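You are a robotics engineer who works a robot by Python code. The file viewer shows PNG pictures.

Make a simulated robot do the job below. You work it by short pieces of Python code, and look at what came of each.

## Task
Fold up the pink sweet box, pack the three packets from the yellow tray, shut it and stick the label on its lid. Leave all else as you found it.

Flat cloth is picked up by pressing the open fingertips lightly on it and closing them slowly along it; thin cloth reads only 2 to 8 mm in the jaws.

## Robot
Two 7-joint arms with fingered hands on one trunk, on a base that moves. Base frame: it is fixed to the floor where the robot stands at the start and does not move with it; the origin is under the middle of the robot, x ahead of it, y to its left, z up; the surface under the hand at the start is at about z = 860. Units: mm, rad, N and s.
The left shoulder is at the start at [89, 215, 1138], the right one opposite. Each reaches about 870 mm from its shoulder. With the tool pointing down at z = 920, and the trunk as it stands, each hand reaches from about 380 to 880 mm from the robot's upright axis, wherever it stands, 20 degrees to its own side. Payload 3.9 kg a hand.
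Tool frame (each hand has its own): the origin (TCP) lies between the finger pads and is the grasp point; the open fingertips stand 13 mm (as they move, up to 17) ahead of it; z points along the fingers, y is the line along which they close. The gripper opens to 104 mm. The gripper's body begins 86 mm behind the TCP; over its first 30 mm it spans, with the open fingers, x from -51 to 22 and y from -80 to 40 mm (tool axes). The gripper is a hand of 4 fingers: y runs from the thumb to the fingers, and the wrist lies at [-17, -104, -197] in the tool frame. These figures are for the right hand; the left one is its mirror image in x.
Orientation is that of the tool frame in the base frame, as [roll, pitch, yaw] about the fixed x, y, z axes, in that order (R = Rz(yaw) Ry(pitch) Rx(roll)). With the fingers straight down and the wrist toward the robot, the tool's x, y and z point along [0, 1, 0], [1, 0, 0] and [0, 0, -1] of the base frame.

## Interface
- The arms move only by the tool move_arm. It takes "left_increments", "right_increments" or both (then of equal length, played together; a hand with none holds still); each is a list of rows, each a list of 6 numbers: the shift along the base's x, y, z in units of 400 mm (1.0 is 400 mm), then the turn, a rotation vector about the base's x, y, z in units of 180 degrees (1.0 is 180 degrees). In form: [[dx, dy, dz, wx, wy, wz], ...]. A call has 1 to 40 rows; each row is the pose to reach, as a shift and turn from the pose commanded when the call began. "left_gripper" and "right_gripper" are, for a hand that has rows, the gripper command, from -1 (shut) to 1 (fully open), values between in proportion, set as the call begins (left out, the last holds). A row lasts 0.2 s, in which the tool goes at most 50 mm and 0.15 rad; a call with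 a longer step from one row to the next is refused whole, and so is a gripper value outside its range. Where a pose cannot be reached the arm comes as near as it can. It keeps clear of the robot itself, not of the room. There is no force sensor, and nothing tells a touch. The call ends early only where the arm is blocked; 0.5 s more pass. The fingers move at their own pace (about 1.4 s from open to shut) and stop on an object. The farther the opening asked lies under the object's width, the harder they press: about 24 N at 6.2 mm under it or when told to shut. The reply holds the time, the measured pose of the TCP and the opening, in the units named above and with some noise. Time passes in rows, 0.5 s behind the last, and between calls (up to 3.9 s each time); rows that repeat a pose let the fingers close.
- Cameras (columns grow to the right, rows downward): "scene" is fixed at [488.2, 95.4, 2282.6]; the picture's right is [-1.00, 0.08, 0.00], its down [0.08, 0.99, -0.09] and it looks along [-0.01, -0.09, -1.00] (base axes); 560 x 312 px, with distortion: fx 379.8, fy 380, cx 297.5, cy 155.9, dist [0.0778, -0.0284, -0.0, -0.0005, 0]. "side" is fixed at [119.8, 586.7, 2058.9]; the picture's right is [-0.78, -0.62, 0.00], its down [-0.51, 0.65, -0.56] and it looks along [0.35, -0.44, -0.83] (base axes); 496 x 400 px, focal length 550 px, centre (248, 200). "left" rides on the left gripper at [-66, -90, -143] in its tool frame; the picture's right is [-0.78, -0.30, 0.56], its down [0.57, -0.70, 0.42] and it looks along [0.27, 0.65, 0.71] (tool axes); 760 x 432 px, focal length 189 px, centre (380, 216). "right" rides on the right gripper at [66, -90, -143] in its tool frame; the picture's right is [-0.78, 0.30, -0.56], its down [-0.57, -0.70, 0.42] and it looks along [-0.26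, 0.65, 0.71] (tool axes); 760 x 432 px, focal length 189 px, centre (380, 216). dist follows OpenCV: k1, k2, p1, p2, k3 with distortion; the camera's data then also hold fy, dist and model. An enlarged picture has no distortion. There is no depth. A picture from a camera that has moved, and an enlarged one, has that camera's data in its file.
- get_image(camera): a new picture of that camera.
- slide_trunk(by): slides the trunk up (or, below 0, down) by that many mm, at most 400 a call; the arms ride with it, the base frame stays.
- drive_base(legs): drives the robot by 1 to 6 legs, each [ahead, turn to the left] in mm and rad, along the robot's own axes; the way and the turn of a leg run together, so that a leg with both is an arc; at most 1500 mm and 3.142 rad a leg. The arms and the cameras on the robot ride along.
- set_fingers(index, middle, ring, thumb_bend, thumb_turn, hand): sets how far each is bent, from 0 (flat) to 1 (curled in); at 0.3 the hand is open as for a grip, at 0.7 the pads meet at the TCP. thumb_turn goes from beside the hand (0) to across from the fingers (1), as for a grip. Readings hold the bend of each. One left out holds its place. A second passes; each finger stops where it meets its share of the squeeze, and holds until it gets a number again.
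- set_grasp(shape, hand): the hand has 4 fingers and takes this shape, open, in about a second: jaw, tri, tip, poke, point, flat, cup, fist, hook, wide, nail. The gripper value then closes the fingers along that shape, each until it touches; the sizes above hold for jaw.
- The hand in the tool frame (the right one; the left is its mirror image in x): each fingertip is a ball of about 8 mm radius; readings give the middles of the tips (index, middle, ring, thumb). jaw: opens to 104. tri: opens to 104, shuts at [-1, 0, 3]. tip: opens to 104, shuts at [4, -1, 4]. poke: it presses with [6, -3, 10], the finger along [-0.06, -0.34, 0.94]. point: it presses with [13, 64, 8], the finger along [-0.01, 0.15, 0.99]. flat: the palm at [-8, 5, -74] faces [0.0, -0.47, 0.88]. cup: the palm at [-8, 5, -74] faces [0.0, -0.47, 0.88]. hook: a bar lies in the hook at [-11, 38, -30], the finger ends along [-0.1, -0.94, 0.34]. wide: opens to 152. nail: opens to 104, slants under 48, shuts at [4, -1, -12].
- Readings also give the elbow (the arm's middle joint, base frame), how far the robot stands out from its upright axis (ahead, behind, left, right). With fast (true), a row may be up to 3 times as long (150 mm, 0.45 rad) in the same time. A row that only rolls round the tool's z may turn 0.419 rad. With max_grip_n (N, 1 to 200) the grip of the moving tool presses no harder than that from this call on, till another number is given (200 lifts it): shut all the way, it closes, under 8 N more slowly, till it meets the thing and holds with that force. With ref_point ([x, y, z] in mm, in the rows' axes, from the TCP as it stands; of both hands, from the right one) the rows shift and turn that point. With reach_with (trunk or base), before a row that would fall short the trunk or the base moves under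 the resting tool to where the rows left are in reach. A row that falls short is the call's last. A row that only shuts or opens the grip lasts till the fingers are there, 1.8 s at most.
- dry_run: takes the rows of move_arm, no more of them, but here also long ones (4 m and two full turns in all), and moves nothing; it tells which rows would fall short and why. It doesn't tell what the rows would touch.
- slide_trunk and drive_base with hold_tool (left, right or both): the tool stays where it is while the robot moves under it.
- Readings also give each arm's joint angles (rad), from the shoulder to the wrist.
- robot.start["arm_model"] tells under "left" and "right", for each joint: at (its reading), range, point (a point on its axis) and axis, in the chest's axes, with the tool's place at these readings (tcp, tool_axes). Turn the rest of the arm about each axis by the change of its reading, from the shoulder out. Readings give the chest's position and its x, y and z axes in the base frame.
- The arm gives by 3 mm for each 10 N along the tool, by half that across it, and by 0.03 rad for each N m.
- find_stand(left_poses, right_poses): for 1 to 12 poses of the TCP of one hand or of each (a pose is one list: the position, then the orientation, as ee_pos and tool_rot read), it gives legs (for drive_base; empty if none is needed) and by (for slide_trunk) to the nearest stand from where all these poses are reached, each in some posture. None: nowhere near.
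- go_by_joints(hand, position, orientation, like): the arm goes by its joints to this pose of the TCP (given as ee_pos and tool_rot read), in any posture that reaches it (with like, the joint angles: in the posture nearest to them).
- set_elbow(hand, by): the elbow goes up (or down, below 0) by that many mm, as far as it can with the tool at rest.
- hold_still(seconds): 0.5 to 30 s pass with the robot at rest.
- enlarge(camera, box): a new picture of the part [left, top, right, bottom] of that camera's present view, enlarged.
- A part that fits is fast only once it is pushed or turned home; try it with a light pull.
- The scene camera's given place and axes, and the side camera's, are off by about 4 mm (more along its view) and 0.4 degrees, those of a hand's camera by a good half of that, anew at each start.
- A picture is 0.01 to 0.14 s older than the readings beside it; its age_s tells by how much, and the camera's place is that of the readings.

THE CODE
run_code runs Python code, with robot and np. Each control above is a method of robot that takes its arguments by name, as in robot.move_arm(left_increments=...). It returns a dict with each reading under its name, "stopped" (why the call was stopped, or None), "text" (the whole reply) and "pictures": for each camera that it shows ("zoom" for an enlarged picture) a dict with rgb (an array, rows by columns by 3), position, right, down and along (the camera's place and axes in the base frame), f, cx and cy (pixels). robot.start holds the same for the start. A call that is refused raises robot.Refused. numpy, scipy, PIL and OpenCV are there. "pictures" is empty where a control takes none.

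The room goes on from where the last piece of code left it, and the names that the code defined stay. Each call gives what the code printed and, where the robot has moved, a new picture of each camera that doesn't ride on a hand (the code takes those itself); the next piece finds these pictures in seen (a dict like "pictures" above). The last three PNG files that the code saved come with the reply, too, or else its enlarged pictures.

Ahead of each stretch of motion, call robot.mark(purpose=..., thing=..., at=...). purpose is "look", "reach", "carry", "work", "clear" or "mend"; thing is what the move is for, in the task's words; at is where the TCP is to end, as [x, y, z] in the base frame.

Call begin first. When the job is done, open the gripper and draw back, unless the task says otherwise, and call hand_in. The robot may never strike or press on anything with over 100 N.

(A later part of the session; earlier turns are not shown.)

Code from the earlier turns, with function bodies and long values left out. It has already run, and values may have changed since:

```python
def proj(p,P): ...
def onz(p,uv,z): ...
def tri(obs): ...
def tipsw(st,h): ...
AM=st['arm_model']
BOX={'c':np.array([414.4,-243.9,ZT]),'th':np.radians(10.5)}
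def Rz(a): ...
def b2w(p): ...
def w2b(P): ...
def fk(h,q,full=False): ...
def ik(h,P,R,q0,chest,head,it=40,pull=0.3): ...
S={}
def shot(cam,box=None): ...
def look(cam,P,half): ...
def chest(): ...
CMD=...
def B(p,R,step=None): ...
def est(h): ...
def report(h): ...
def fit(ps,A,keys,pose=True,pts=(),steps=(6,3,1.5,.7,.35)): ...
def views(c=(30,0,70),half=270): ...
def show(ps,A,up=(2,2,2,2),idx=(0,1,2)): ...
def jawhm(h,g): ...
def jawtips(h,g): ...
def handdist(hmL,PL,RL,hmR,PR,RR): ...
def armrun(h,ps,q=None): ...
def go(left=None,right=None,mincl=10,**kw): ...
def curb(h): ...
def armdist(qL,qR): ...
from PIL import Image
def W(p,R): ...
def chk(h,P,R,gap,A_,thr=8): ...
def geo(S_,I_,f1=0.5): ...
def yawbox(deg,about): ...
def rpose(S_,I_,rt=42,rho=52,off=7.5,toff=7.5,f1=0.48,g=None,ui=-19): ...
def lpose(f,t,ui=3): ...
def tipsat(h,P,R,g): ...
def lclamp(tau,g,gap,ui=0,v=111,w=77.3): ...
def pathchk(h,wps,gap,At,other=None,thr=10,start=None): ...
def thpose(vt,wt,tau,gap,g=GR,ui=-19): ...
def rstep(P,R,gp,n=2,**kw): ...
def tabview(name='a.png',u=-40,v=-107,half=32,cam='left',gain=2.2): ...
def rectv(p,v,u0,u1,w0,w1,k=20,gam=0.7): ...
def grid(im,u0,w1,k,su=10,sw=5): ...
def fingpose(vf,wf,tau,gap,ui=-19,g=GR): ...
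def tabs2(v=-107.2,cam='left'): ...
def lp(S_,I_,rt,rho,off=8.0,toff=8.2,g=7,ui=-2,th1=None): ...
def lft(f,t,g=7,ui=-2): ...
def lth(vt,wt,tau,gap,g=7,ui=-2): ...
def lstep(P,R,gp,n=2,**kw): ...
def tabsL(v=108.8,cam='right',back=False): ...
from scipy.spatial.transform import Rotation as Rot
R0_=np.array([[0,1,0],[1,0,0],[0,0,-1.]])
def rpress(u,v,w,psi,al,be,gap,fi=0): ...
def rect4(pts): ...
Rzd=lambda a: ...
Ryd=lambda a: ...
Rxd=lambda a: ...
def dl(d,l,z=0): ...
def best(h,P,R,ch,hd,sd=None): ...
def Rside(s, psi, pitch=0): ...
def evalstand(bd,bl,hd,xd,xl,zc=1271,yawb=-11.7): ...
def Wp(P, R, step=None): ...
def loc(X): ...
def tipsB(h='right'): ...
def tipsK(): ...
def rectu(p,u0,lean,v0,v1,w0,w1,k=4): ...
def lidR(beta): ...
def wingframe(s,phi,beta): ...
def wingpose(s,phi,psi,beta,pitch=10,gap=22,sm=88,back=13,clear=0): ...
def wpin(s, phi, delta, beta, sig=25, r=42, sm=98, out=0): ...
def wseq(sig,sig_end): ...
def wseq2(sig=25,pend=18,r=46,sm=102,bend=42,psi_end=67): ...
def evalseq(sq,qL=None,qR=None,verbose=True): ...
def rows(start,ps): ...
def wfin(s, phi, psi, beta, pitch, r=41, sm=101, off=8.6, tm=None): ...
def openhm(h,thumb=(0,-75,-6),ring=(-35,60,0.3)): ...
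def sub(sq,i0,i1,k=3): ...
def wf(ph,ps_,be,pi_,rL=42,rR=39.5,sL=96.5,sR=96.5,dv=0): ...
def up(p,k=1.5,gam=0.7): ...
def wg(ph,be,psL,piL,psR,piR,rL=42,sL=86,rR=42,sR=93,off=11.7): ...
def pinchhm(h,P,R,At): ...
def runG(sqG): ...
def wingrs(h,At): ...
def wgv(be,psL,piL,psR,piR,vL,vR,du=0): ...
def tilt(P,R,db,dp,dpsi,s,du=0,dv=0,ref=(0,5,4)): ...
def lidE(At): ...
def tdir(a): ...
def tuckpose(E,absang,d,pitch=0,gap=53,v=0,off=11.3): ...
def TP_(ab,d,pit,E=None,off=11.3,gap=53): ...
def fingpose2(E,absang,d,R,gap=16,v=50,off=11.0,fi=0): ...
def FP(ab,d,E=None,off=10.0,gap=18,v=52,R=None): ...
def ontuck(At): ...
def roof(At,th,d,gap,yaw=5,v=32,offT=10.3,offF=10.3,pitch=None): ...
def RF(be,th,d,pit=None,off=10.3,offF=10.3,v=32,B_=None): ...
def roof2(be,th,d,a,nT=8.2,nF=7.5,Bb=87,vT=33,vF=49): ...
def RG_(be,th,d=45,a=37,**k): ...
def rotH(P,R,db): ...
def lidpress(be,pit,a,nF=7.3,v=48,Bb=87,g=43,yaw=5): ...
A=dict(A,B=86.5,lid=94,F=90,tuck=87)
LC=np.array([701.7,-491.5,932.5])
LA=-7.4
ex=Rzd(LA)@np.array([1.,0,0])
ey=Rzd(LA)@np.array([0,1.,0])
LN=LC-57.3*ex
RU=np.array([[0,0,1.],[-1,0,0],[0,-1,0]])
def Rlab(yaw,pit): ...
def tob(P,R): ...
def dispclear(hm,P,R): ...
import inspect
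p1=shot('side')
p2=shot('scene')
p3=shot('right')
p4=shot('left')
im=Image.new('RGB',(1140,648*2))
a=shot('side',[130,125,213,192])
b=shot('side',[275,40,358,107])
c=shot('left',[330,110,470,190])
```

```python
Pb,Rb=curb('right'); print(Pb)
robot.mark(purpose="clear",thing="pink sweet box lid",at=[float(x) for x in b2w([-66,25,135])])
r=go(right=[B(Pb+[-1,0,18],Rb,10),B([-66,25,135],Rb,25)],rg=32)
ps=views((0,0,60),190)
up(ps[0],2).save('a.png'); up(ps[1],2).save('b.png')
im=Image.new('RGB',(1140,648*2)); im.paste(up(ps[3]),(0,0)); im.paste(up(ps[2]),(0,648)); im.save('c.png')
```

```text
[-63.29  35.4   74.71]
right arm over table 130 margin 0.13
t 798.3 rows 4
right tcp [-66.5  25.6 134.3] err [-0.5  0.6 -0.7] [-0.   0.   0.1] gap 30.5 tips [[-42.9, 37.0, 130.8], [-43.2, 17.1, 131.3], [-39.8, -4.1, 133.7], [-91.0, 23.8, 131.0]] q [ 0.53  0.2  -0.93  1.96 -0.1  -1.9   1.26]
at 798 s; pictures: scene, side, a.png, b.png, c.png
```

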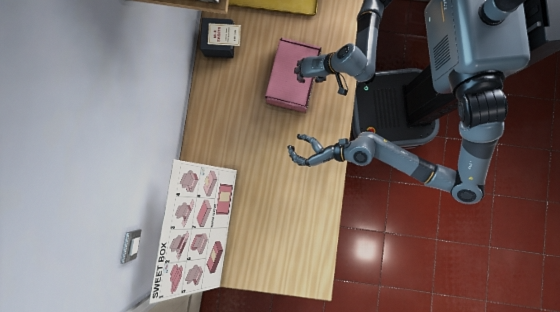

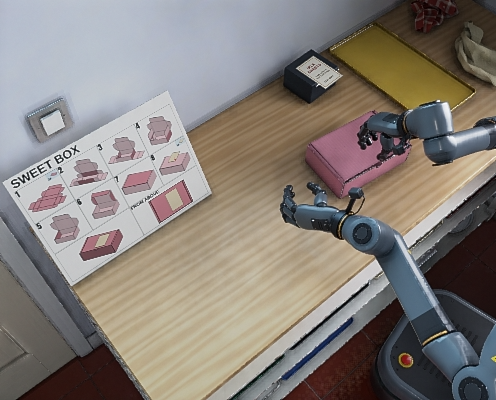

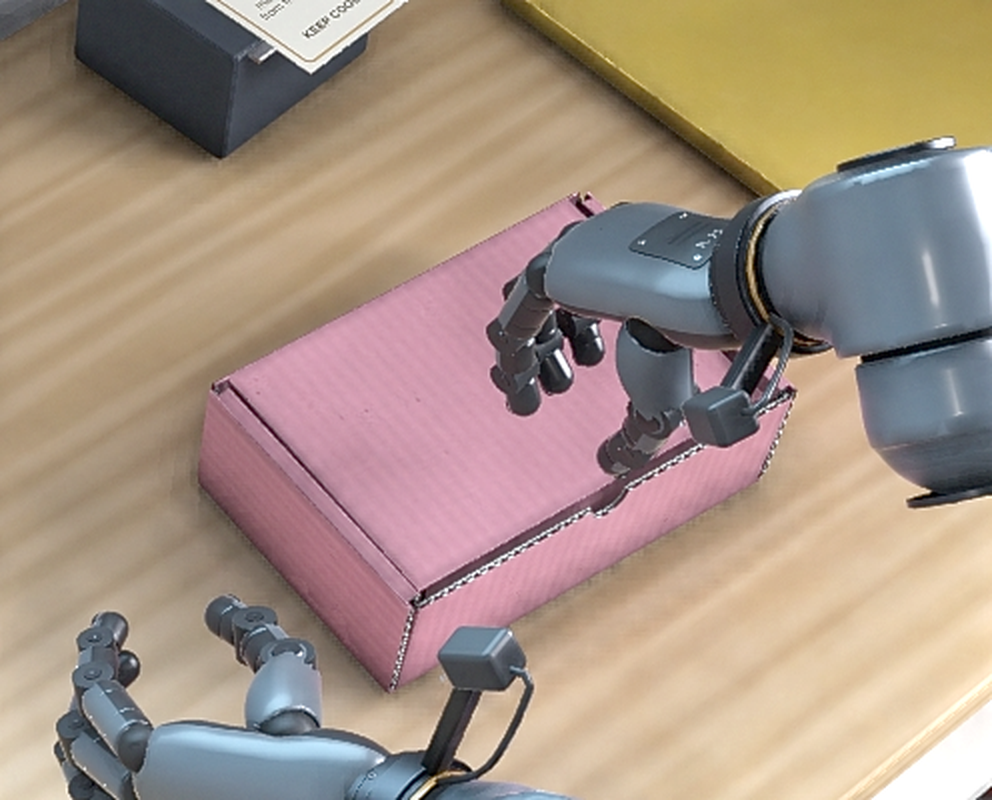

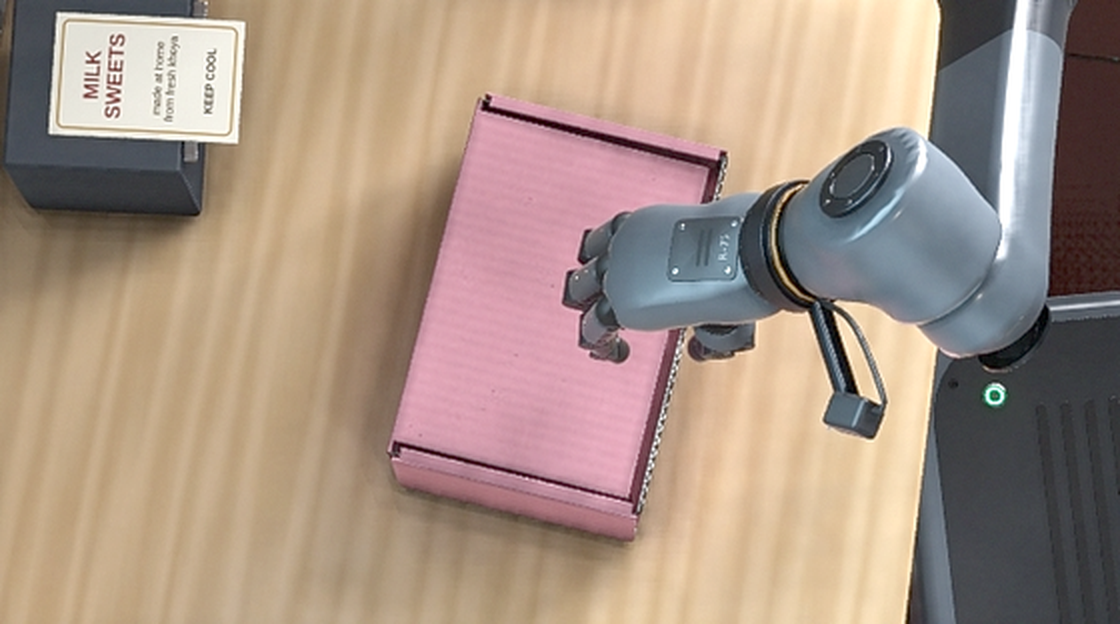

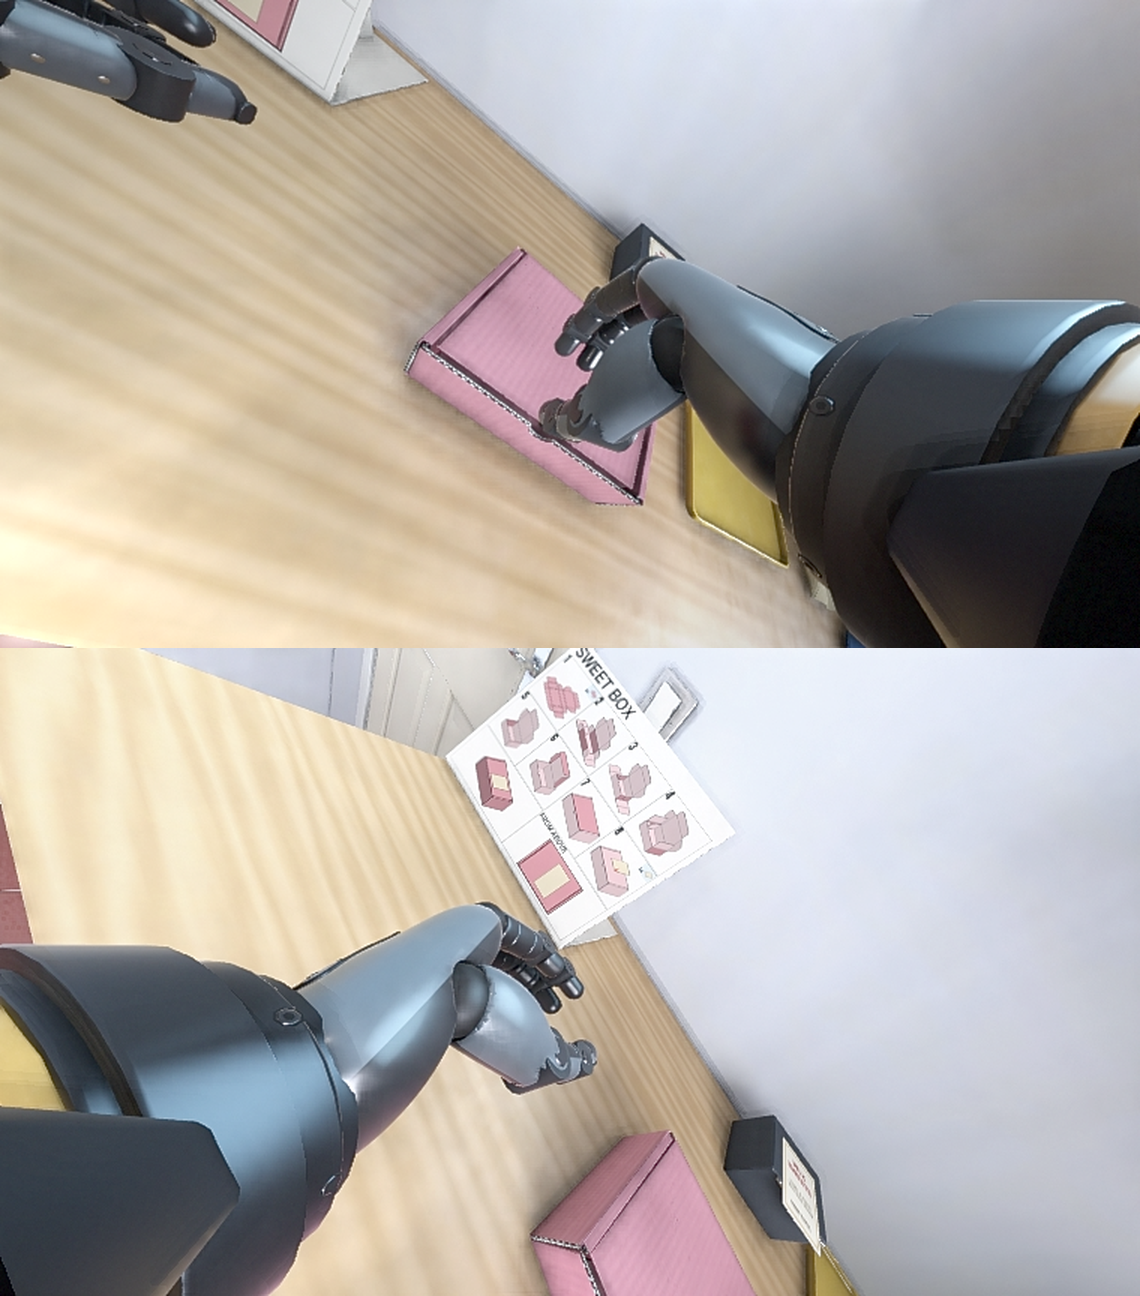

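```python
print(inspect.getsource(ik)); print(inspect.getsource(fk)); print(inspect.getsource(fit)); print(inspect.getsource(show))
print(BOX, w2b(LN), w2b(LC))
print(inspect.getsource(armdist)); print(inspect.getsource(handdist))
```

```text
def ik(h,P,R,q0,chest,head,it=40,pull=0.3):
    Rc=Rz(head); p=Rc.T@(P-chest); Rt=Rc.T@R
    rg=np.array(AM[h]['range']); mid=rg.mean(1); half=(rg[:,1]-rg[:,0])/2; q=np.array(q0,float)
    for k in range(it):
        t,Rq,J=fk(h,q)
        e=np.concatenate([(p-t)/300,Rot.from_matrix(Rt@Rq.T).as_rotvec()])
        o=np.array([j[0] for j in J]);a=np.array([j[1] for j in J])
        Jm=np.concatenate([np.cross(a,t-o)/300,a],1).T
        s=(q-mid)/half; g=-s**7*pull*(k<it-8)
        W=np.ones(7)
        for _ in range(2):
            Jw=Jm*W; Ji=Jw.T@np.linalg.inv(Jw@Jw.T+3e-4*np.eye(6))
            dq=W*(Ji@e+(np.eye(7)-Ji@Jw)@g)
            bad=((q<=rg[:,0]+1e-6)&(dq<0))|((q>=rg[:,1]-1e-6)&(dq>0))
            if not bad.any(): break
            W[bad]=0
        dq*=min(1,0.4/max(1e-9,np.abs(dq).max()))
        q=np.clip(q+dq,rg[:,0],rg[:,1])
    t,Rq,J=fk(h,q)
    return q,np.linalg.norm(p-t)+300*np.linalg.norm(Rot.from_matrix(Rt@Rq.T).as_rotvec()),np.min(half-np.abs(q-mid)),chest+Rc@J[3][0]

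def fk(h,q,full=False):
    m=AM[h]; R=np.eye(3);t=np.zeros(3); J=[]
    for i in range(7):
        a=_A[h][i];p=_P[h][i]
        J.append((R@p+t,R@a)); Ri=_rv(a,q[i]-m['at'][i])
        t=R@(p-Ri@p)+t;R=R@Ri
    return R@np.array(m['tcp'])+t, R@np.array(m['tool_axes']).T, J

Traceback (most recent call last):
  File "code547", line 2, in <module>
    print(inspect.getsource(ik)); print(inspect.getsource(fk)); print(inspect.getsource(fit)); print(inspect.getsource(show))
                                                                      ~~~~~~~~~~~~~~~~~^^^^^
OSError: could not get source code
at 798 s; pictures: none, as the robot has not moved
```

```python
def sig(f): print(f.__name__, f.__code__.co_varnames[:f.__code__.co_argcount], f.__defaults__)
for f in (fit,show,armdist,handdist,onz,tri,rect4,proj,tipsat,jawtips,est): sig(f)
print(BOX, w2b(LN), w2b(LC))
ch,hd=chest(); Rc=Rz(hd)
Rp=Rlab(5,20); Pp=LN+ex*10.5-Rp@np.array([0,0,3.5])
Ppre=Pp-ex*38+np.array([0,0,4.])
q0=np.array(S['right_joint angles'])
q1,e,m,el=ik('right',Ppre,Rp,[0.75,0.62,-0.96,1.42,0.38,-1.11,-2.0],ch,hd); print(q1.round(2),e,m,el)
print(AM['right']['range'])
for t in np.linspace(0,1,11):
    q=q0+(q1-q0)*t; p,R,J=fk('right',q); P=ch+Rc@p; R=Rc@R
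    Pb,Rb=tob(P,R); print(round(t,1),Pb.round(0),Rb[:,2].round(2),Rb[:,1].round(2),chk('right',Pb,Rb,30,A,40))
```

```text
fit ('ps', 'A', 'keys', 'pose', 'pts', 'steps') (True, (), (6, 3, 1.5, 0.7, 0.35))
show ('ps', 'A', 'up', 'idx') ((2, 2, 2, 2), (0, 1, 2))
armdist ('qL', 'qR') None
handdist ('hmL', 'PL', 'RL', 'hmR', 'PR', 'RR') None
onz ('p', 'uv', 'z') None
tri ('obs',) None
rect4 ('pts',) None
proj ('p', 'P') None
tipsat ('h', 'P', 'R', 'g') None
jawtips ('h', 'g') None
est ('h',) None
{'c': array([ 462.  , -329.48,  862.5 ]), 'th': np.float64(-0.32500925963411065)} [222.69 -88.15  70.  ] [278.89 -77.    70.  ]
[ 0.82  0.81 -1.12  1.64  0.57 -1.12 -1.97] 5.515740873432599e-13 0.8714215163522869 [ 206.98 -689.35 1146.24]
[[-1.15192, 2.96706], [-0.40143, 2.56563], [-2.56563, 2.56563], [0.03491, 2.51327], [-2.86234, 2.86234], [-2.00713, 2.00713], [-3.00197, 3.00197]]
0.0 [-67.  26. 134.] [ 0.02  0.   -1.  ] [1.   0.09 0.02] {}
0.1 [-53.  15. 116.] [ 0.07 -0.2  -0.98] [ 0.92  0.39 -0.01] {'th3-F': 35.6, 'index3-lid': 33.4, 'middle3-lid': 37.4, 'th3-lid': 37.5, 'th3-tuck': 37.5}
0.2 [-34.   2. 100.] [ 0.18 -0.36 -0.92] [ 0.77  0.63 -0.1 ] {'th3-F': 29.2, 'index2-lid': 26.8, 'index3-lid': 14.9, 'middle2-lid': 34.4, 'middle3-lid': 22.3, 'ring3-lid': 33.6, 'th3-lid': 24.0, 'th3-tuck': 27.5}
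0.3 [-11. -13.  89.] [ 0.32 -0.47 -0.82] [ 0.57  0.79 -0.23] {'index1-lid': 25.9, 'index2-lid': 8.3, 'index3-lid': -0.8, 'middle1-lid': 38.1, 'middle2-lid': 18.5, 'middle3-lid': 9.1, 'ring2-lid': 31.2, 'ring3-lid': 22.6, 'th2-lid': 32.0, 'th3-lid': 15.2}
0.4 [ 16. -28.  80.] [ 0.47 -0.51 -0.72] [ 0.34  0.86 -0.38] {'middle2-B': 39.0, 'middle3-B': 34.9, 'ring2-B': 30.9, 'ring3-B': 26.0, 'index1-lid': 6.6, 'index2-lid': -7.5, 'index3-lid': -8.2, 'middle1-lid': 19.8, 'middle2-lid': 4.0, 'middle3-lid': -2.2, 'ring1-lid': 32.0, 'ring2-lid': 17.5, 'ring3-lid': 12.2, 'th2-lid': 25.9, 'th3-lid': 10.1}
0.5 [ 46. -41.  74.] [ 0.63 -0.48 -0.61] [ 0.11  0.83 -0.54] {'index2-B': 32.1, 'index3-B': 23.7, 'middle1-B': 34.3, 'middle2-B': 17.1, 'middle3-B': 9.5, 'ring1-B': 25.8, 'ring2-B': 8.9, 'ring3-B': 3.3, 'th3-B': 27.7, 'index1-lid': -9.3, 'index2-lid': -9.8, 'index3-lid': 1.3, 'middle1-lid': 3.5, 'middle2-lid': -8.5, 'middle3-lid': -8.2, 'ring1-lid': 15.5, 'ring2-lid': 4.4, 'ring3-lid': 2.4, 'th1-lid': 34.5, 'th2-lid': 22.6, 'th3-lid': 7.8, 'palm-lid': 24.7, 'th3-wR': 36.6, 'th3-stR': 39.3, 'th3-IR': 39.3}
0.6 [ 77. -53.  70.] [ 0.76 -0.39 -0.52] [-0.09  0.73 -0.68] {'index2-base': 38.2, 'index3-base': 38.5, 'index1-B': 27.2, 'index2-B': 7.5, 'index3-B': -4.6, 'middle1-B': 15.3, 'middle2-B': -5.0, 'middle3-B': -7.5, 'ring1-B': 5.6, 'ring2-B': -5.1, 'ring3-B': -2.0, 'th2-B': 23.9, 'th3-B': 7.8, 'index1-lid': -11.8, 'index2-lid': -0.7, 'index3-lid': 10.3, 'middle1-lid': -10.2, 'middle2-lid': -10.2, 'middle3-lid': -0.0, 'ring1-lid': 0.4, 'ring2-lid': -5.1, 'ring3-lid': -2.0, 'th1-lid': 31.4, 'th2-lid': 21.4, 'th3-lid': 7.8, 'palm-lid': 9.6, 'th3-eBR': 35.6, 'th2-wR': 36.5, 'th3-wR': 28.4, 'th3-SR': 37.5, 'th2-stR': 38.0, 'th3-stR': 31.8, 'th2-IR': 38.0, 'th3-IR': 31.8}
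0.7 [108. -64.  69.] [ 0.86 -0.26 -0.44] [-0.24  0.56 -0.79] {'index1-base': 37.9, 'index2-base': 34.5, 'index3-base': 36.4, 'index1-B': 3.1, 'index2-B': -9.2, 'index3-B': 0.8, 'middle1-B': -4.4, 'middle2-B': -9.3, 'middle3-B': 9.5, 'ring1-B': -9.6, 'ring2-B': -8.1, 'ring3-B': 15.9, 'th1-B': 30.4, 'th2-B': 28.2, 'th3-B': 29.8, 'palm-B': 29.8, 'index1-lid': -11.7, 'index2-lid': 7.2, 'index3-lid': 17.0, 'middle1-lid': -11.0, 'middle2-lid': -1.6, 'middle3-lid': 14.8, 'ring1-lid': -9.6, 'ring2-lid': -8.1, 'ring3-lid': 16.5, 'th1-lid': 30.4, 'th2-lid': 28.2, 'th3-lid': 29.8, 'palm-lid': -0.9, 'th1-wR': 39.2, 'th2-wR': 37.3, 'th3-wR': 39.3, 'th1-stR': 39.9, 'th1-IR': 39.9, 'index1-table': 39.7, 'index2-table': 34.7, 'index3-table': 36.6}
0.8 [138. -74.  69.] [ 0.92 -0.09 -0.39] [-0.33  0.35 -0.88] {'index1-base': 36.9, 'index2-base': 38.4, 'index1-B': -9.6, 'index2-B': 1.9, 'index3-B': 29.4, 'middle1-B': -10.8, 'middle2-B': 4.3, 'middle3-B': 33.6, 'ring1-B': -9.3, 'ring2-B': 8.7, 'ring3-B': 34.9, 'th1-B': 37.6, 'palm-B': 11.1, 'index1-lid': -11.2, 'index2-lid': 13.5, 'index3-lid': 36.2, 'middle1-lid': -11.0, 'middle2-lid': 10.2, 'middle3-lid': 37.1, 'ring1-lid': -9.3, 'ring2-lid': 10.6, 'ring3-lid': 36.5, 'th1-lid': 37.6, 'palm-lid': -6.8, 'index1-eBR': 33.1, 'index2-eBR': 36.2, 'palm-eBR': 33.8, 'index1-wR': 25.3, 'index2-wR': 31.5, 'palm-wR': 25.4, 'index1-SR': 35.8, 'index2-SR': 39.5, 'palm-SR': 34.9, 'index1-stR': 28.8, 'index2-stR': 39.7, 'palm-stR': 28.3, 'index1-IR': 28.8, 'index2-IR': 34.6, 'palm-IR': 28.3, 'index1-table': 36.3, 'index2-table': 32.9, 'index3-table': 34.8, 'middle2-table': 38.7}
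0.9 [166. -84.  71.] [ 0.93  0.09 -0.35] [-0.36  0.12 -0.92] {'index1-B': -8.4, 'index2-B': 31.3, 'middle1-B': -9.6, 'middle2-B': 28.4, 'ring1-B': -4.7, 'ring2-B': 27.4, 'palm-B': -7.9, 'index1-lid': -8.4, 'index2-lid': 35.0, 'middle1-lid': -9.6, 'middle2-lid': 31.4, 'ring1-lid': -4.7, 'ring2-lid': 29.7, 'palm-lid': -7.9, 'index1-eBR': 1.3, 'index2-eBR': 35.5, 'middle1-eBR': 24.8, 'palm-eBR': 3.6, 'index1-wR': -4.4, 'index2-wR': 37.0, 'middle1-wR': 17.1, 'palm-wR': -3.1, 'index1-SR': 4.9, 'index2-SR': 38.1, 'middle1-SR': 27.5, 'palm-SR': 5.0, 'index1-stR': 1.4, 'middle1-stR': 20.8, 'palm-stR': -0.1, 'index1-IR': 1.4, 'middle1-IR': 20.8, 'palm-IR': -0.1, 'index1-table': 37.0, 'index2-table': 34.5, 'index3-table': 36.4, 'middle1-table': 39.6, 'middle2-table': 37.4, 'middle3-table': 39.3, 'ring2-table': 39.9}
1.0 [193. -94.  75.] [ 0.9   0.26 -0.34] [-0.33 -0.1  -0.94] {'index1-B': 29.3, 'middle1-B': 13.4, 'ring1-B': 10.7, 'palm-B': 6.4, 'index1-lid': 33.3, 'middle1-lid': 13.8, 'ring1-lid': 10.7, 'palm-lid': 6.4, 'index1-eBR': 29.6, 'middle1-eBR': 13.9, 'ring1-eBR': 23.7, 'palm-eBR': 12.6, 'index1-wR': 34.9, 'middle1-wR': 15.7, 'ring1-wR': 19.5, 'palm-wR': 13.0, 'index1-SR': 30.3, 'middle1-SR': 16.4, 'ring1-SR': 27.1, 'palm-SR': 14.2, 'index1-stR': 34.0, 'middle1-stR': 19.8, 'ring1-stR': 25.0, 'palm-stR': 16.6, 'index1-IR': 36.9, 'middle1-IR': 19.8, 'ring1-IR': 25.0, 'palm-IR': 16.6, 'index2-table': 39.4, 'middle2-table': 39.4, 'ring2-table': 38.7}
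at 798 s; pictures: none, as the robot has not moved
```

```python
from scipy.interpolate import PchipInterpolator, CubicSpline
hm30=jawhm('right',30)
for yaw in (5,10,15):
  for pit in (18,22,26):
    Rp=Rlab(yaw,pit); Pp=LN+ex*10.5-Rp@np.array([0,0,3.5]); Ppre=Pp-ex*28+np.array([0,0,3.])
    Pb,Rb=tob(Ppre,Rp); c=chk('right',Pb,Rb,30,A,40); k=min(c,key=c.get)
    print(yaw,pit,Pb.round(0),k,c[k],dispclear(hm30,Ppre,Rp),dispclear(hm30,Pp,Rp)['label'],dispclear(hm30,Pp,Rp)['plate'])
```

```text
5 18 [202. -92.  74.] palm-B 13.2 {'disp': ('th3', 44.5), 'plate': ('th3', 35.4), 'label': ('th3', 19.5), 'table': ('ring2', 36.7)} ('ring3', 13.3) ('th3', 16.0)
5 22 [202. -92.  74.] palm-B 16.2 {'disp': ('th3', 42.9), 'plate': ('th3', 33.8), 'label': ('th3', 18.5), 'table': ('ring2', 38.7)} ('ring3', 12.7) ('th3', 15.1)
5 26 [203. -92.  75.] palm-B 20.4 {'disp': ('th3', 41.3), 'plate': ('th3', 32.3), 'label': ('th3', 17.4), 'table': ('ring2', 40.8)} ('ring3', 12.2) ('th3', 14.2)
10 18 [202. -93.  74.] palm-B 13.0 {'disp': ('th3', 44.6), 'plate': ('th3', 35.5), 'label': ('th3', 19.6), 'table': ('ring2', 36.7)} ('ring3', 13.7) ('th3', 16.0)
10 22 [202. -93.  74.] palm-B 16.0 {'disp': ('th3', 43.0), 'plate': ('th3', 33.9), 'label': ('th3', 18.5), 'table': ('ring2', 38.7)} ('ring3', 13.3) ('th3', 15.1)
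10 26 [203. -93.  75.] palm-B 20.2 {'disp': ('th3', 41.4), 'plate': ('th3', 32.3), 'label': ('th3', 17.4), 'table': ('ring2', 40.8)} ('ring3', 13.0) ('th3', 14.2)
15 18 [203. -93.  74.] palm-B 13.5 {'disp': ('th3', 44.7), 'plate': ('th3', 35.6), 'label': ('th3', 19.6), 'table': ('ring2', 36.7)} ('middle3', 14.1) ('th3', 16.1)
15 22 [203. -93.  74.] palm-B 16.5 {'disp': ('th3', 43.1), 'plate': ('th3', 34.0), 'label': ('th3', 18.6), 'table': ('ring2', 38.7)} ('middle3', 13.6) ('th3', 15.2)
15 26 [203. -93.  75.] palm-B 20.6 {'disp': ('th3', 41.5), 'plate': ('th3', 32.5), 'label': ('th3', 17.5), 'table': ('ring2', 40.8)} ('middle3', 13.1) ('th3', 14.3)
at 798 s; pictures: none, as the robot has not moved
```

```python
Rp=Rlab(4,22); Pp=LN+ex*10.5-Rp@np.array([0,0,3.5]); Ppre=Pp-ex*24+np.array([0,0,5.])
q1,e,m,el=ik('right',Ppre,Rp,[0.75,0.62,-0.96,1.42,0.38,-1.11,-2.0],ch,hd,pull=0.05); print(q1.round(2),e,m,el)
def Rq(t):
    p,R,J=fk('right',q0+(q1-q0)*t); return Rc@R
dR0=CMD['right'][1]@Rq(0).T
def Rt(t): return Rot.from_rotvec(Rot.from_matrix(dR0).as_rotvec()*(1-t)).as_matrix()@Rq(t)
Pb0=curb('right')[0]; Pb1=w2b(Ppre)
ts=[0,0.25,0.5,0.72,0.88,1.0]
pts=np.array([Pb0,[-12,-8,150],[62,-48,152],[135,-76,138],[184,-89,108],Pb1])
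sp=PchipInterpolator(ts,pts)
N=23
path=[(b2w(sp(t)),Rt(t)) for t in np.arange(1,N+1)/N]
prev=CMD['right']
o,qe=armrun('right',path)
for (P,R),oo in zip(path,o):
    Pb,Rb=tob(P,R); c=chk('right',Pb,Rb,30,A,60); k=min(c,key=c.get) if c else None
    print(Pb.round(0),round(np.linalg.norm(P-prev[0])),round(Rot.from_matrix(R@prev[1].T).magnitude(),3),k,c.get(k),min(v[1] for v in dispclear(hm30,P,R).values()),oo)
    prev=(P,R)
print(qe.round(2))
print(robot.dry_run(right_increments=rows(CMD['right'],path))['text'])
```

```text
[ 0.77  0.7  -0.97  1.55  0.57 -1.19 -2.09] 5.011345793114523e-13 0.8160868903315046 [ 207.13 -668.19 1123.88]
[-58.  20. 139.] 10 0.161 index3-lid 57.9 126.0 (136, np.float64(0.11), 0)
[-49.  14. 142.] 11 0.16 index3-lid 60.0 128.2 (146, np.float64(0.12), 0)
[-40.   9. 145.] 11 0.158 None None 129.8 (161, np.float64(0.13), 0)
[-30.   3. 148.] 12 0.157 None None 130.8 (182, np.float64(0.16), 0)
[-20.  -3. 149.] 12 0.155 None None 130.9 (210, np.float64(0.21), 0)
[ -9. -10. 150.] 12 0.153 None None 130.2 (241, np.float64(0.28), 0)
[  2. -16. 151.] 13 0.151 None None 129.1 (241, np.float64(0.35), 0)
[ 15. -24. 151.] 14 0.15 index3-lid 59.4 128.0 (239, np.float64(0.43), 0)
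[ 28. -31. 152.] 15 0.148 index3-lid 58.2 126.9 (238, np.float64(0.49), 0)
[ 41. -38. 152.] 15 0.146 index3-lid 57.0 125.8 (237, np.float64(0.55), 0)
[ 55. -45. 152.] 15 0.145 index3-lid 55.8 124.7 (237, np.float64(0.57), 0)
[ 69. -51. 152.] 15 0.143 index3-lid 54.4 123.4 (238, np.float64(0.58), 0)
[ 83. -57. 150.] 16 0.141 index3-B 51.9 121.1 (238, np.float64(0.6), 0)
[ 98. -63. 148.] 16 0.139 index2-B 48.4 117.5 (237, np.float64(0.62), 0)
[113. -69. 144.] 16 0.138 index2-B 45.2 106.2 (236, np.float64(0.64), 0)
[127. -73. 140.] 16 0.136 index2-B 43.9 93.1 (235, np.float64(0.66), 0)
[141. -78. 136.] 15 0.134 index1-B 40.0 80.3 (234, np.float64(0.69), 0)
[156. -82. 129.] 17 0.133 index1-B 38.2 66.2 (231, np.float64(0.73), 0)
[169. -86. 120.] 17 0.131 index1-B 36.8 51.7 (225, np.float64(0.76), 0)
[182. -89. 110.] 16 0.13 index1-B 34.3 38.4 (214, np.float64(0.8), 0)
[191. -90. 100.] 14 0.128 middle1-B 29.3 27.4 (203, np.float64(0.84), 0)
[200. -91.  89.] 14 0.127 middle1-B 25.7 19.9 (190, np.float64(0.87), 0)
[206. -92.  76.] 14 0.126 palm-B 20.8 18.8 (176, np.float64(0.91), 0)
[ 1.23  0.89 -1.62  1.6   0.83 -0.9  -1.74]
right hand would fall short: row 22, 23 (row 22: the arm would meet the robot's body; short by 1.0 mm and 0.489 rad; another posture of the arm reaches the last pose; with reach_with the robot looks for a place from which the rows are in reach)
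right fingertips at the last pose, as now bent (base frame): [[620.0, -491.0, 913.0], [621.0, -471.0, 914.0], [620.0, -450.0, 914.0], [638.0, -483.0, 959.0]]
at 798 s; pictures: scene, side
```

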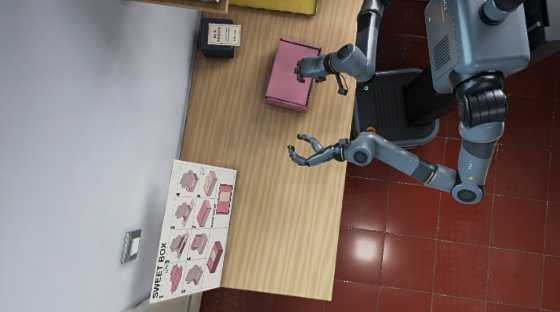

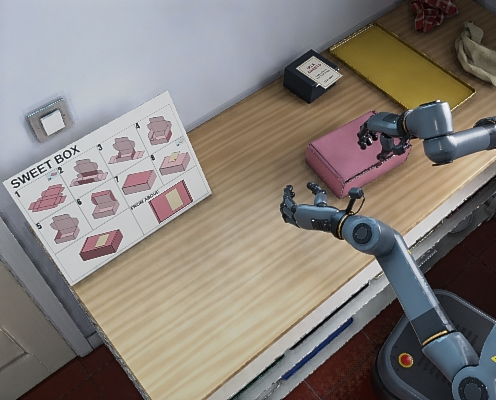

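```python
def mkpath(yaw,pit,N=26,qg=[0.75,0.62,-0.96,1.42,0.38,-1.11,-2.0],back=24):
    Rp=Rlab(yaw,pit); Pp=LN+ex*10.5-Rp@np.array([0,0,3.5]); Ppre=Pp-ex*back+np.array([0,0,5.])
    q1,e,m,el=ik('right',Ppre,Rp,qg,ch,hd,pull=0.05)
    def Rq(t):
        p,R,J=fk('right',q0+(q1-q0)*t); return Rc@R
    dR0=CMD['right'][1]@Rq(0).T
    Rt=lambda t: Rot.from_rotvec(Rot.from_matrix(dR0).as_rotvec()*(1-t)).as_matrix()@Rq(t)
    pts=np.array([Pb0,[-12,-8,150],[62,-48,152],[135,-76,138],[184,-89,108],w2b(Ppre)])
    sp=PchipInterpolator(ts,pts)
    return [(b2w(sp(t)),Rt(t)) for t in np.arange(1,N+1)/N],q1
for yaw,pit in ((4,22),(15,22),(-8,22),(4,12),(4,30),(15,12),(25,20)):
    path,q1=mkpath(yaw,pit)
    d=robot.dry_run(right_increments=rows(CMD['right'],path))
    print(yaw,pit,q1.round(2),d['text'].split('\n')[0][:220])
print({k:v for k,v in d.items() if k!='pictures'}.keys())
```

```text
4 22 [ 0.77  0.7  -0.97  1.55  0.57 -1.19 -2.09] right hand would fall short: row 25, 26 (row 25: the arm would meet the robot's body; short by 1.0 mm and 0.471 rad; another posture of the arm reaches the last pose; with reach_with the robot looks for a place from whic
15 22 [ 0.78  0.8  -1.    1.6   0.68 -1.07 -2.28] right hand would fall short: row 24, 25, 26 (row 24: the arm would meet the robot's body; short by 1.0 mm and 0.367 rad; another posture of the arm reaches the last pose; with reach_with the robot looks for a place from 
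-8 22 [ 0.79  0.6  -0.95  1.46  0.48 -1.31 -1.91] every row is in reach
4 12 [ 0.69  0.71 -1.    1.58  0.31 -1.07 -1.97] right hand would fall short: row 25, 26 (row 25: the arm would meet the robot's body; short by 1.0 mm and 0.506 rad; another posture of the arm reaches the last pose; with reach_with the robot looks for a place from whic
4 30 [ 0.85  0.68 -0.96  1.48  0.75 -1.28 -2.18] right hand would fall short: row 25, 26 (row 25: the arm would meet the robot's body; short by 1.0 mm and 0.454 rad; another posture of the arm reaches the last pose; with reach_with the robot looks for a place from whic
15 12 [ 0.68  0.81 -1.01  1.63  0.43 -0.92 -2.15] right hand would fall short: row 24, 25, 26 (row 24: the arm would meet the robot's body; short by 1.0 mm and 0.384 rad; another posture of the arm reaches the last pose; with reach_with the robot looks for a place from 
25 20 [ 0.79  0.89 -1.05  1.63  0.79 -0.92 -2.45] right hand would fall short: row 23, 24 (row 23: the arm would meet the robot's body; short by 1.0 mm and 0.297 rad; another posture of the arm reaches the last pose; with reach_with the robot looks for a place from whic
dict_keys(['stopped', 'text', 'right hand would fall short', 'right fingertips at the last pose, as now bent (base frame)'])
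at 798 s; pictures: scene, side
```

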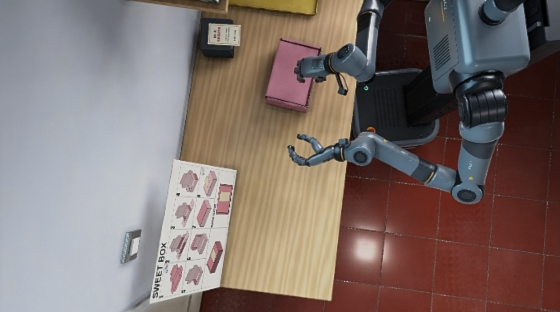

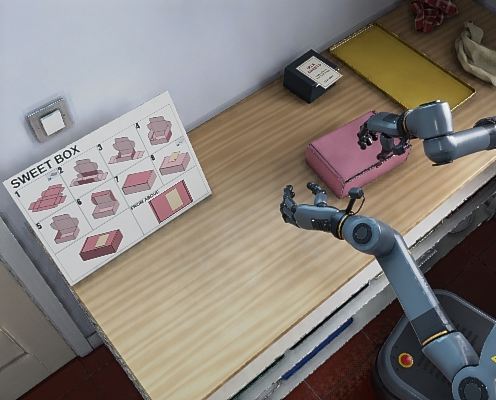

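```python
def b2wR(Rb): return Rz(BOX['th'])@Rb
for yaw,pit in ((-3,22),(-6,22),(-9,22),(-12,22)):
    path,q1=mkpath(yaw,pit,N=16)
    Rp=Rlab(yaw,pit); Pp=LN+ex*10.5-Rp@np.array([0,0,3.5])
    Rpl=Rzd(np.degrees(BOX['th'])+yaw)@Ryd(20)@RU
    extra=[(Pp,Rp),(Pp+[0,0,25],Rp),(Pp+[0,0,60]-ex*20,Rp),(b2w([100,-60,150]),Rpl),(b2w([0,-30,140]),Rpl),(b2w([-42,-17,125]),Rpl),(b2w([-42,-17,106]),Rpl),(b2w([-70,-17,112]),Rpl),(b2w([-90,-17,140]),Rpl)]
    d=robot.dry_run(right_increments=rows(CMD['right'],path+extra))
    print(yaw,pit,q1.round(2),d['text'].split('\n')[0][:220])
    o,qe=armrun('right',extra,q1); print([(a,float(b)) for a,b,c in o],qe.round(2))
```

```text
-3 22 [ 0.78  0.64 -0.96  1.5   0.51 -1.26 -1.98] right hand would fall short: row 16, 17, 18, 19, 20 (row 16: the arm would meet the robot's body; short by 2.0 mm and 0.524 rad; another posture of the arm reaches the last pose; with reach_with the robot looks for a pla
[(166, 0.81), (185, 0.77), (209, 0.69), (237, 0.37), (234, 0.23), (222, 0.23), (204, 0.31), (213, 0.31), (248, 0.31)] [ 1.41  0.57 -1.67  2.21  0.85 -1.69 -0.75]
-6 22 [ 0.79  0.61 -0.96  1.48  0.49 -1.29 -1.94] every row is in reach
[(164, 0.78), (183, 0.74), (206, 0.65), (235, 0.33), (234, 0.2), (223, 0.21), (205, 0.31), (214, 0.31), (249, 0.33)] [ 1.46  0.55 -1.68  2.18  0.91 -1.68 -0.69]
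-9 22 [ 0.8   0.59 -0.95  1.46  0.47 -1.32 -1.9 ] every row is in reach
[(173, 0.75), (198, 0.71), (204, 0.62), (233, 0.3), (234, 0.17), (224, 0.2), (207, 0.3), (216, 0.31), (249, 0.34)] [ 1.5   0.53 -1.7   2.16  0.96 -1.67 -0.64]
-12 22 [ 0.8   0.56 -0.95  1.43  0.45 -1.35 -1.85] every row is in reach
[(173, 0.73), (197, 0.68), (202, 0.59), (231, 0.27), (234, 0.15), (225, 0.18), (208, 0.29), (217, 0.32), (250, 0.35)] [ 1.54  0.51 -1.71  2.13  1.02 -1.66 -0.58]
at 798 s; pictures: scene, side
```

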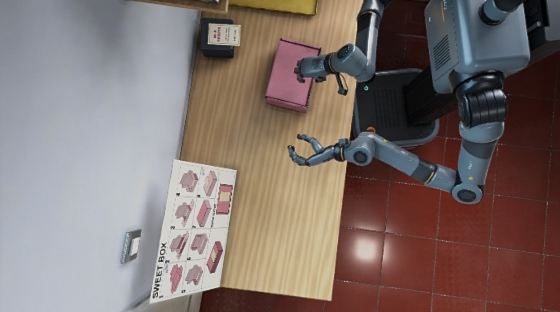

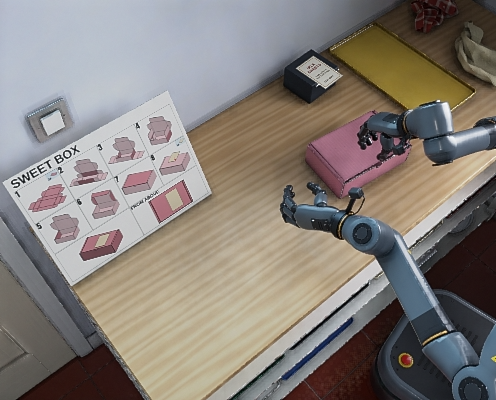

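```python
YL,PL_=-10,22
path,q1=mkpath(YL,PL_,N=60)
# resample evenly in angle
ang=np.r_[0,np.cumsum([Rot.from_matrix(b[1]@a[1].T).magnitude() for a,b in zip([CMD['right']]+path[:-1],path)])]
n=int(np.ceil(ang[-1]/0.142)); full=[CMD['right']]+path; pp=[]
for s in np.linspace(0,ang[-1],n+1)[1:]:
    i=min(np.searchsorted(ang,s-1e-9),60); f=(s-ang[i-1])/(ang[i]-ang[i-1])
    a,b=full[i-1],full[i]
    pp.append((a[0]+(b[0]-a[0])*f,Rot.from_rotvec(Rot.from_matrix(b[1]@a[1].T).as_rotvec()*f).as_matrix()@a[1]))
worst=[]
for P,R in pp:
    Pb,Rb=tob(P,R); c=chk('right',Pb,Rb,30,A,60); worst.append((min(c.values()) if c else 60,min(v[1] for v in dispclear(hm30,P,R).values())))
print(n,worst)
assert min(w[0] for w in worst)>15 and min(w[1] for w in worst)>12
robot.mark(purpose="reach",thing="label",at=[float(x) for x in pp[-1][0]])
r=go(right=[Wp(*p) for p in pp],ang=0.149,step=45)
p=shot('right'); up(p).save('a.png')
up(look('side',LN,130),2).save('b.png'); up(look('scene',LN,130),2).save('c.png')
```

```text
22 [(57.7, 125.9), (59.8, 128.1), (60, 129.7), (60, 130.8), (60, 131.1), (60, 130.7), (60, 129.7), (59.9, 128.6), (58.7, 127.5), (57.5, 126.3), (56.2, 125.2), (54.8, 123.9), (52.4, 121.5), (48.8, 114.9), (46.2, 101.2), (43.7, 87.3), (40.5, 73.0), (38.9, 56.3), (35.8, 39.4), (31.2, 25.0), (27.3, 15.0), (25.2, 16.6)]
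right arm over table 134 margin 0.11
t 803.3 rows 22
right tcp [201.5 -91.   73.9] err [-4.7 -0.2 -2.4] [ 0.2 -0.2  0.1] gap 30.9 tips [[196.3, -100.2, 49.7], [196.2, -80.4, 51.9], [192.9, -59.1, 51.5], [213.4, -91.2, 95.6]] q [ 1.08  0.76 -1.39  1.52  0.72 -1.16 -1.61]
at 803 s; pictures: scene, side, a.png, b.png, c.png
```

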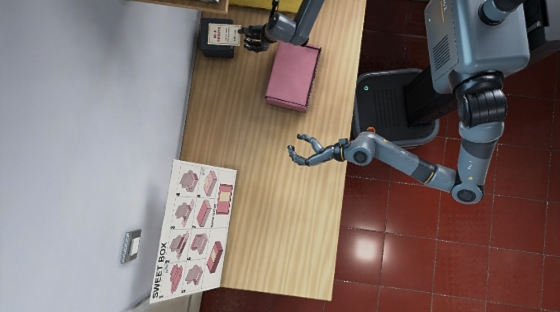

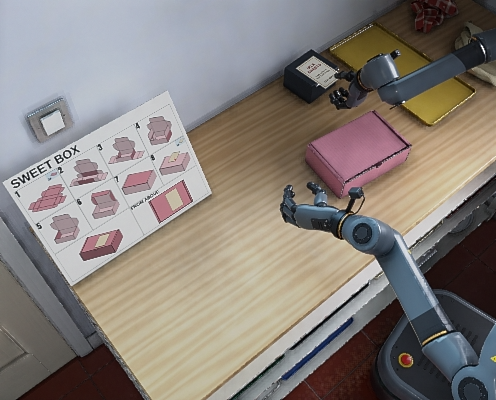

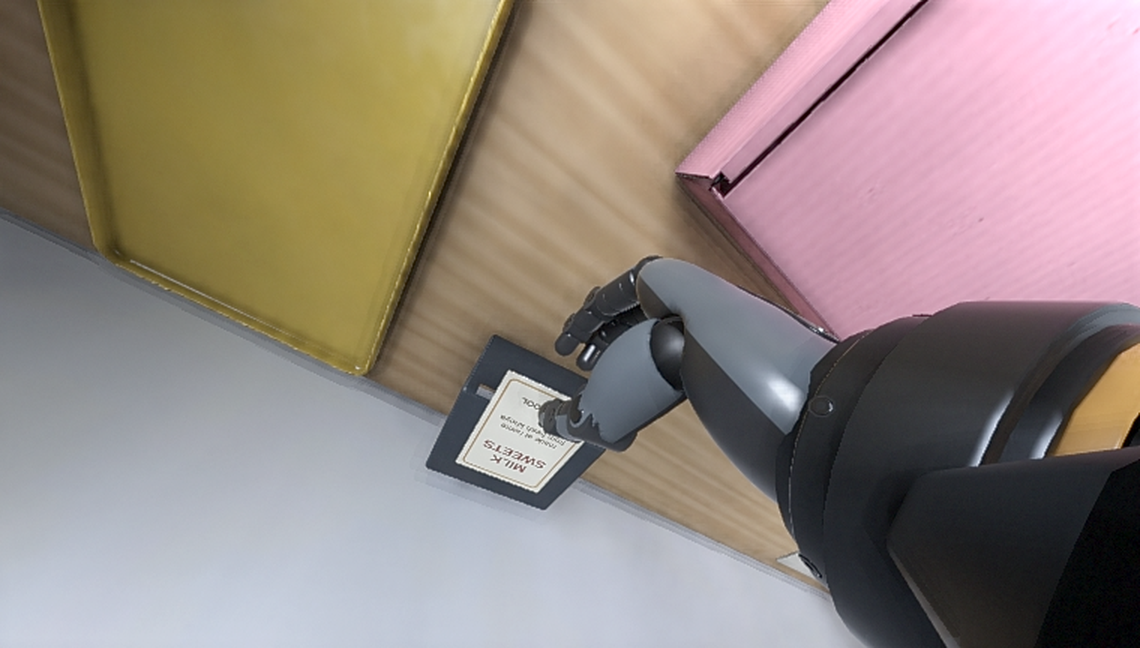

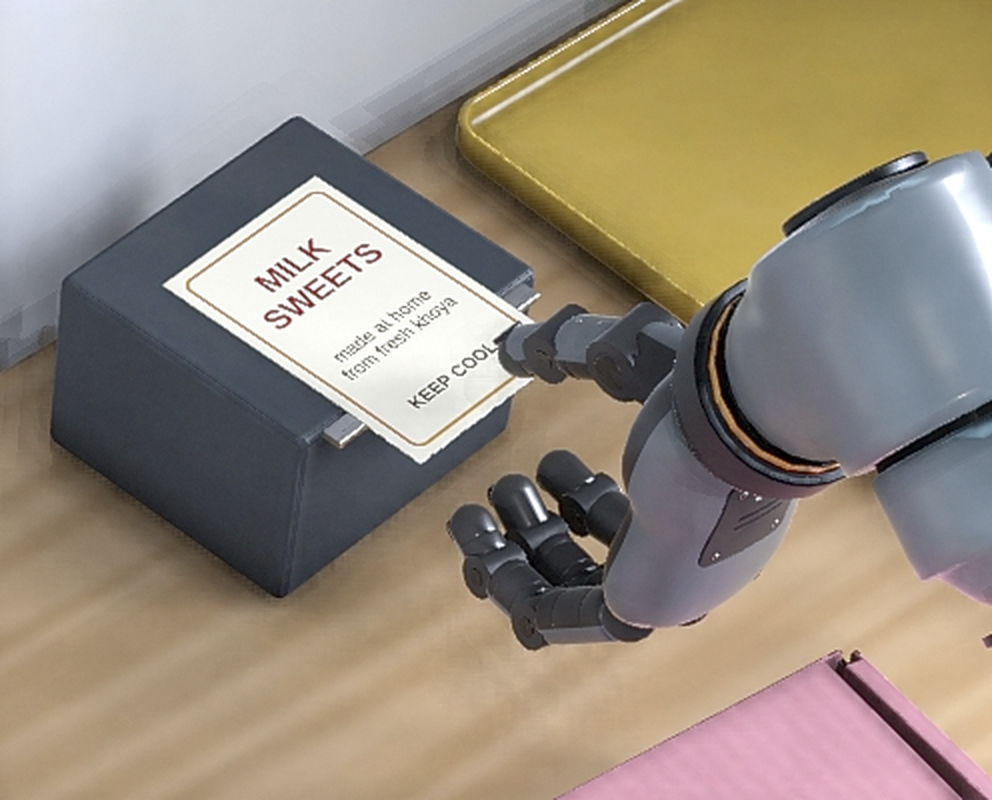

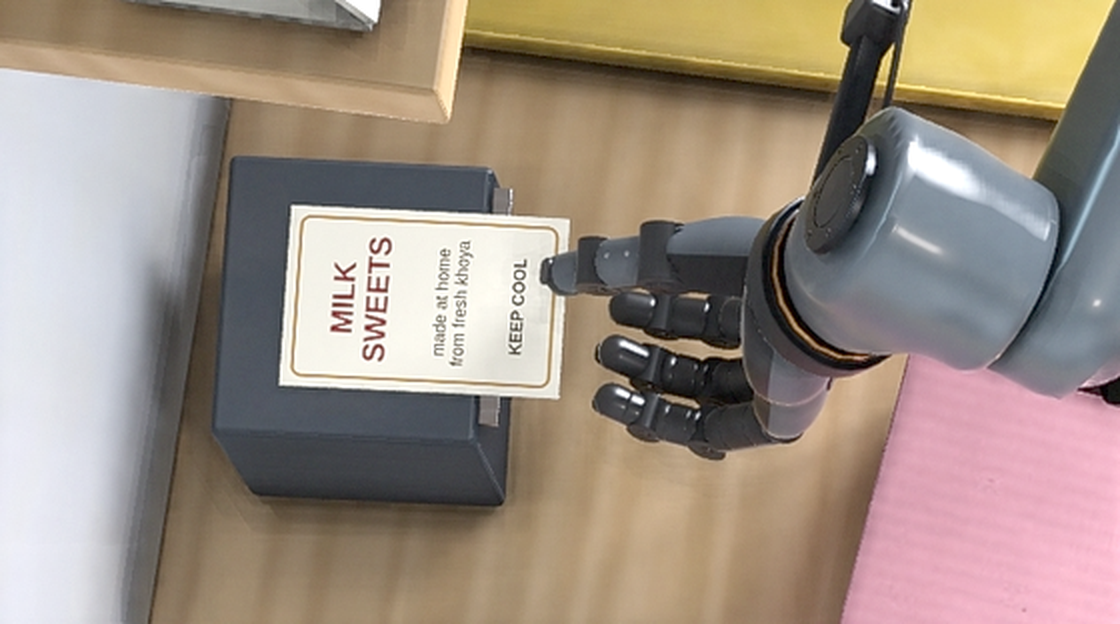

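```python
from PIL import ImageDraw
def ovl(p,pts,k=2,r=None,col='cyan'):
    im=up(p,k); d=ImageDraw.Draw(im)
    for i,(P,rr,c) in enumerate(pts):
        uv=proj(p,P)[0]*k; dist=(np.array(P)-p['position'])@p['along']; q=max(2,rr*p['f']/dist*k)
        d.ellipse([uv[0]-q,uv[1]-q,uv[0]+q,uv[1]+q],outline=c)
    return im
def labcorners(C,ex_,ey_): return [C+ex_*a*57.3+ey_*b*38 for a,b in((-1,-1),(-1,1),(1,1),(1,-1))]
def tipsW(h): return tipsw(S,h)+est(h)-S[h+'_ee_pos']
pts=[(P,8,'cyan') for P in tipsW('right')]+[(P,0,'red') for P in labcorners(LC,ex,ey)]
pr=shot('right',[270,200,470,340]); ps_=look('side',LN,90); pc=look('scene',LN,90)
ovl(pr,pts,1.6).save('a.png'); ovl(ps_,pts).save('b.png'); ovl(pc,pts).save('c.png')
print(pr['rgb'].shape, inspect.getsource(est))
```

```text
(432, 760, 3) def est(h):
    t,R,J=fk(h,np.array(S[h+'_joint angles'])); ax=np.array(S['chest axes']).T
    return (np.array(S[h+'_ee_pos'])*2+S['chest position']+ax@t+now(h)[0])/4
at 803 s; pictures: a.png, b.png, c.png
```

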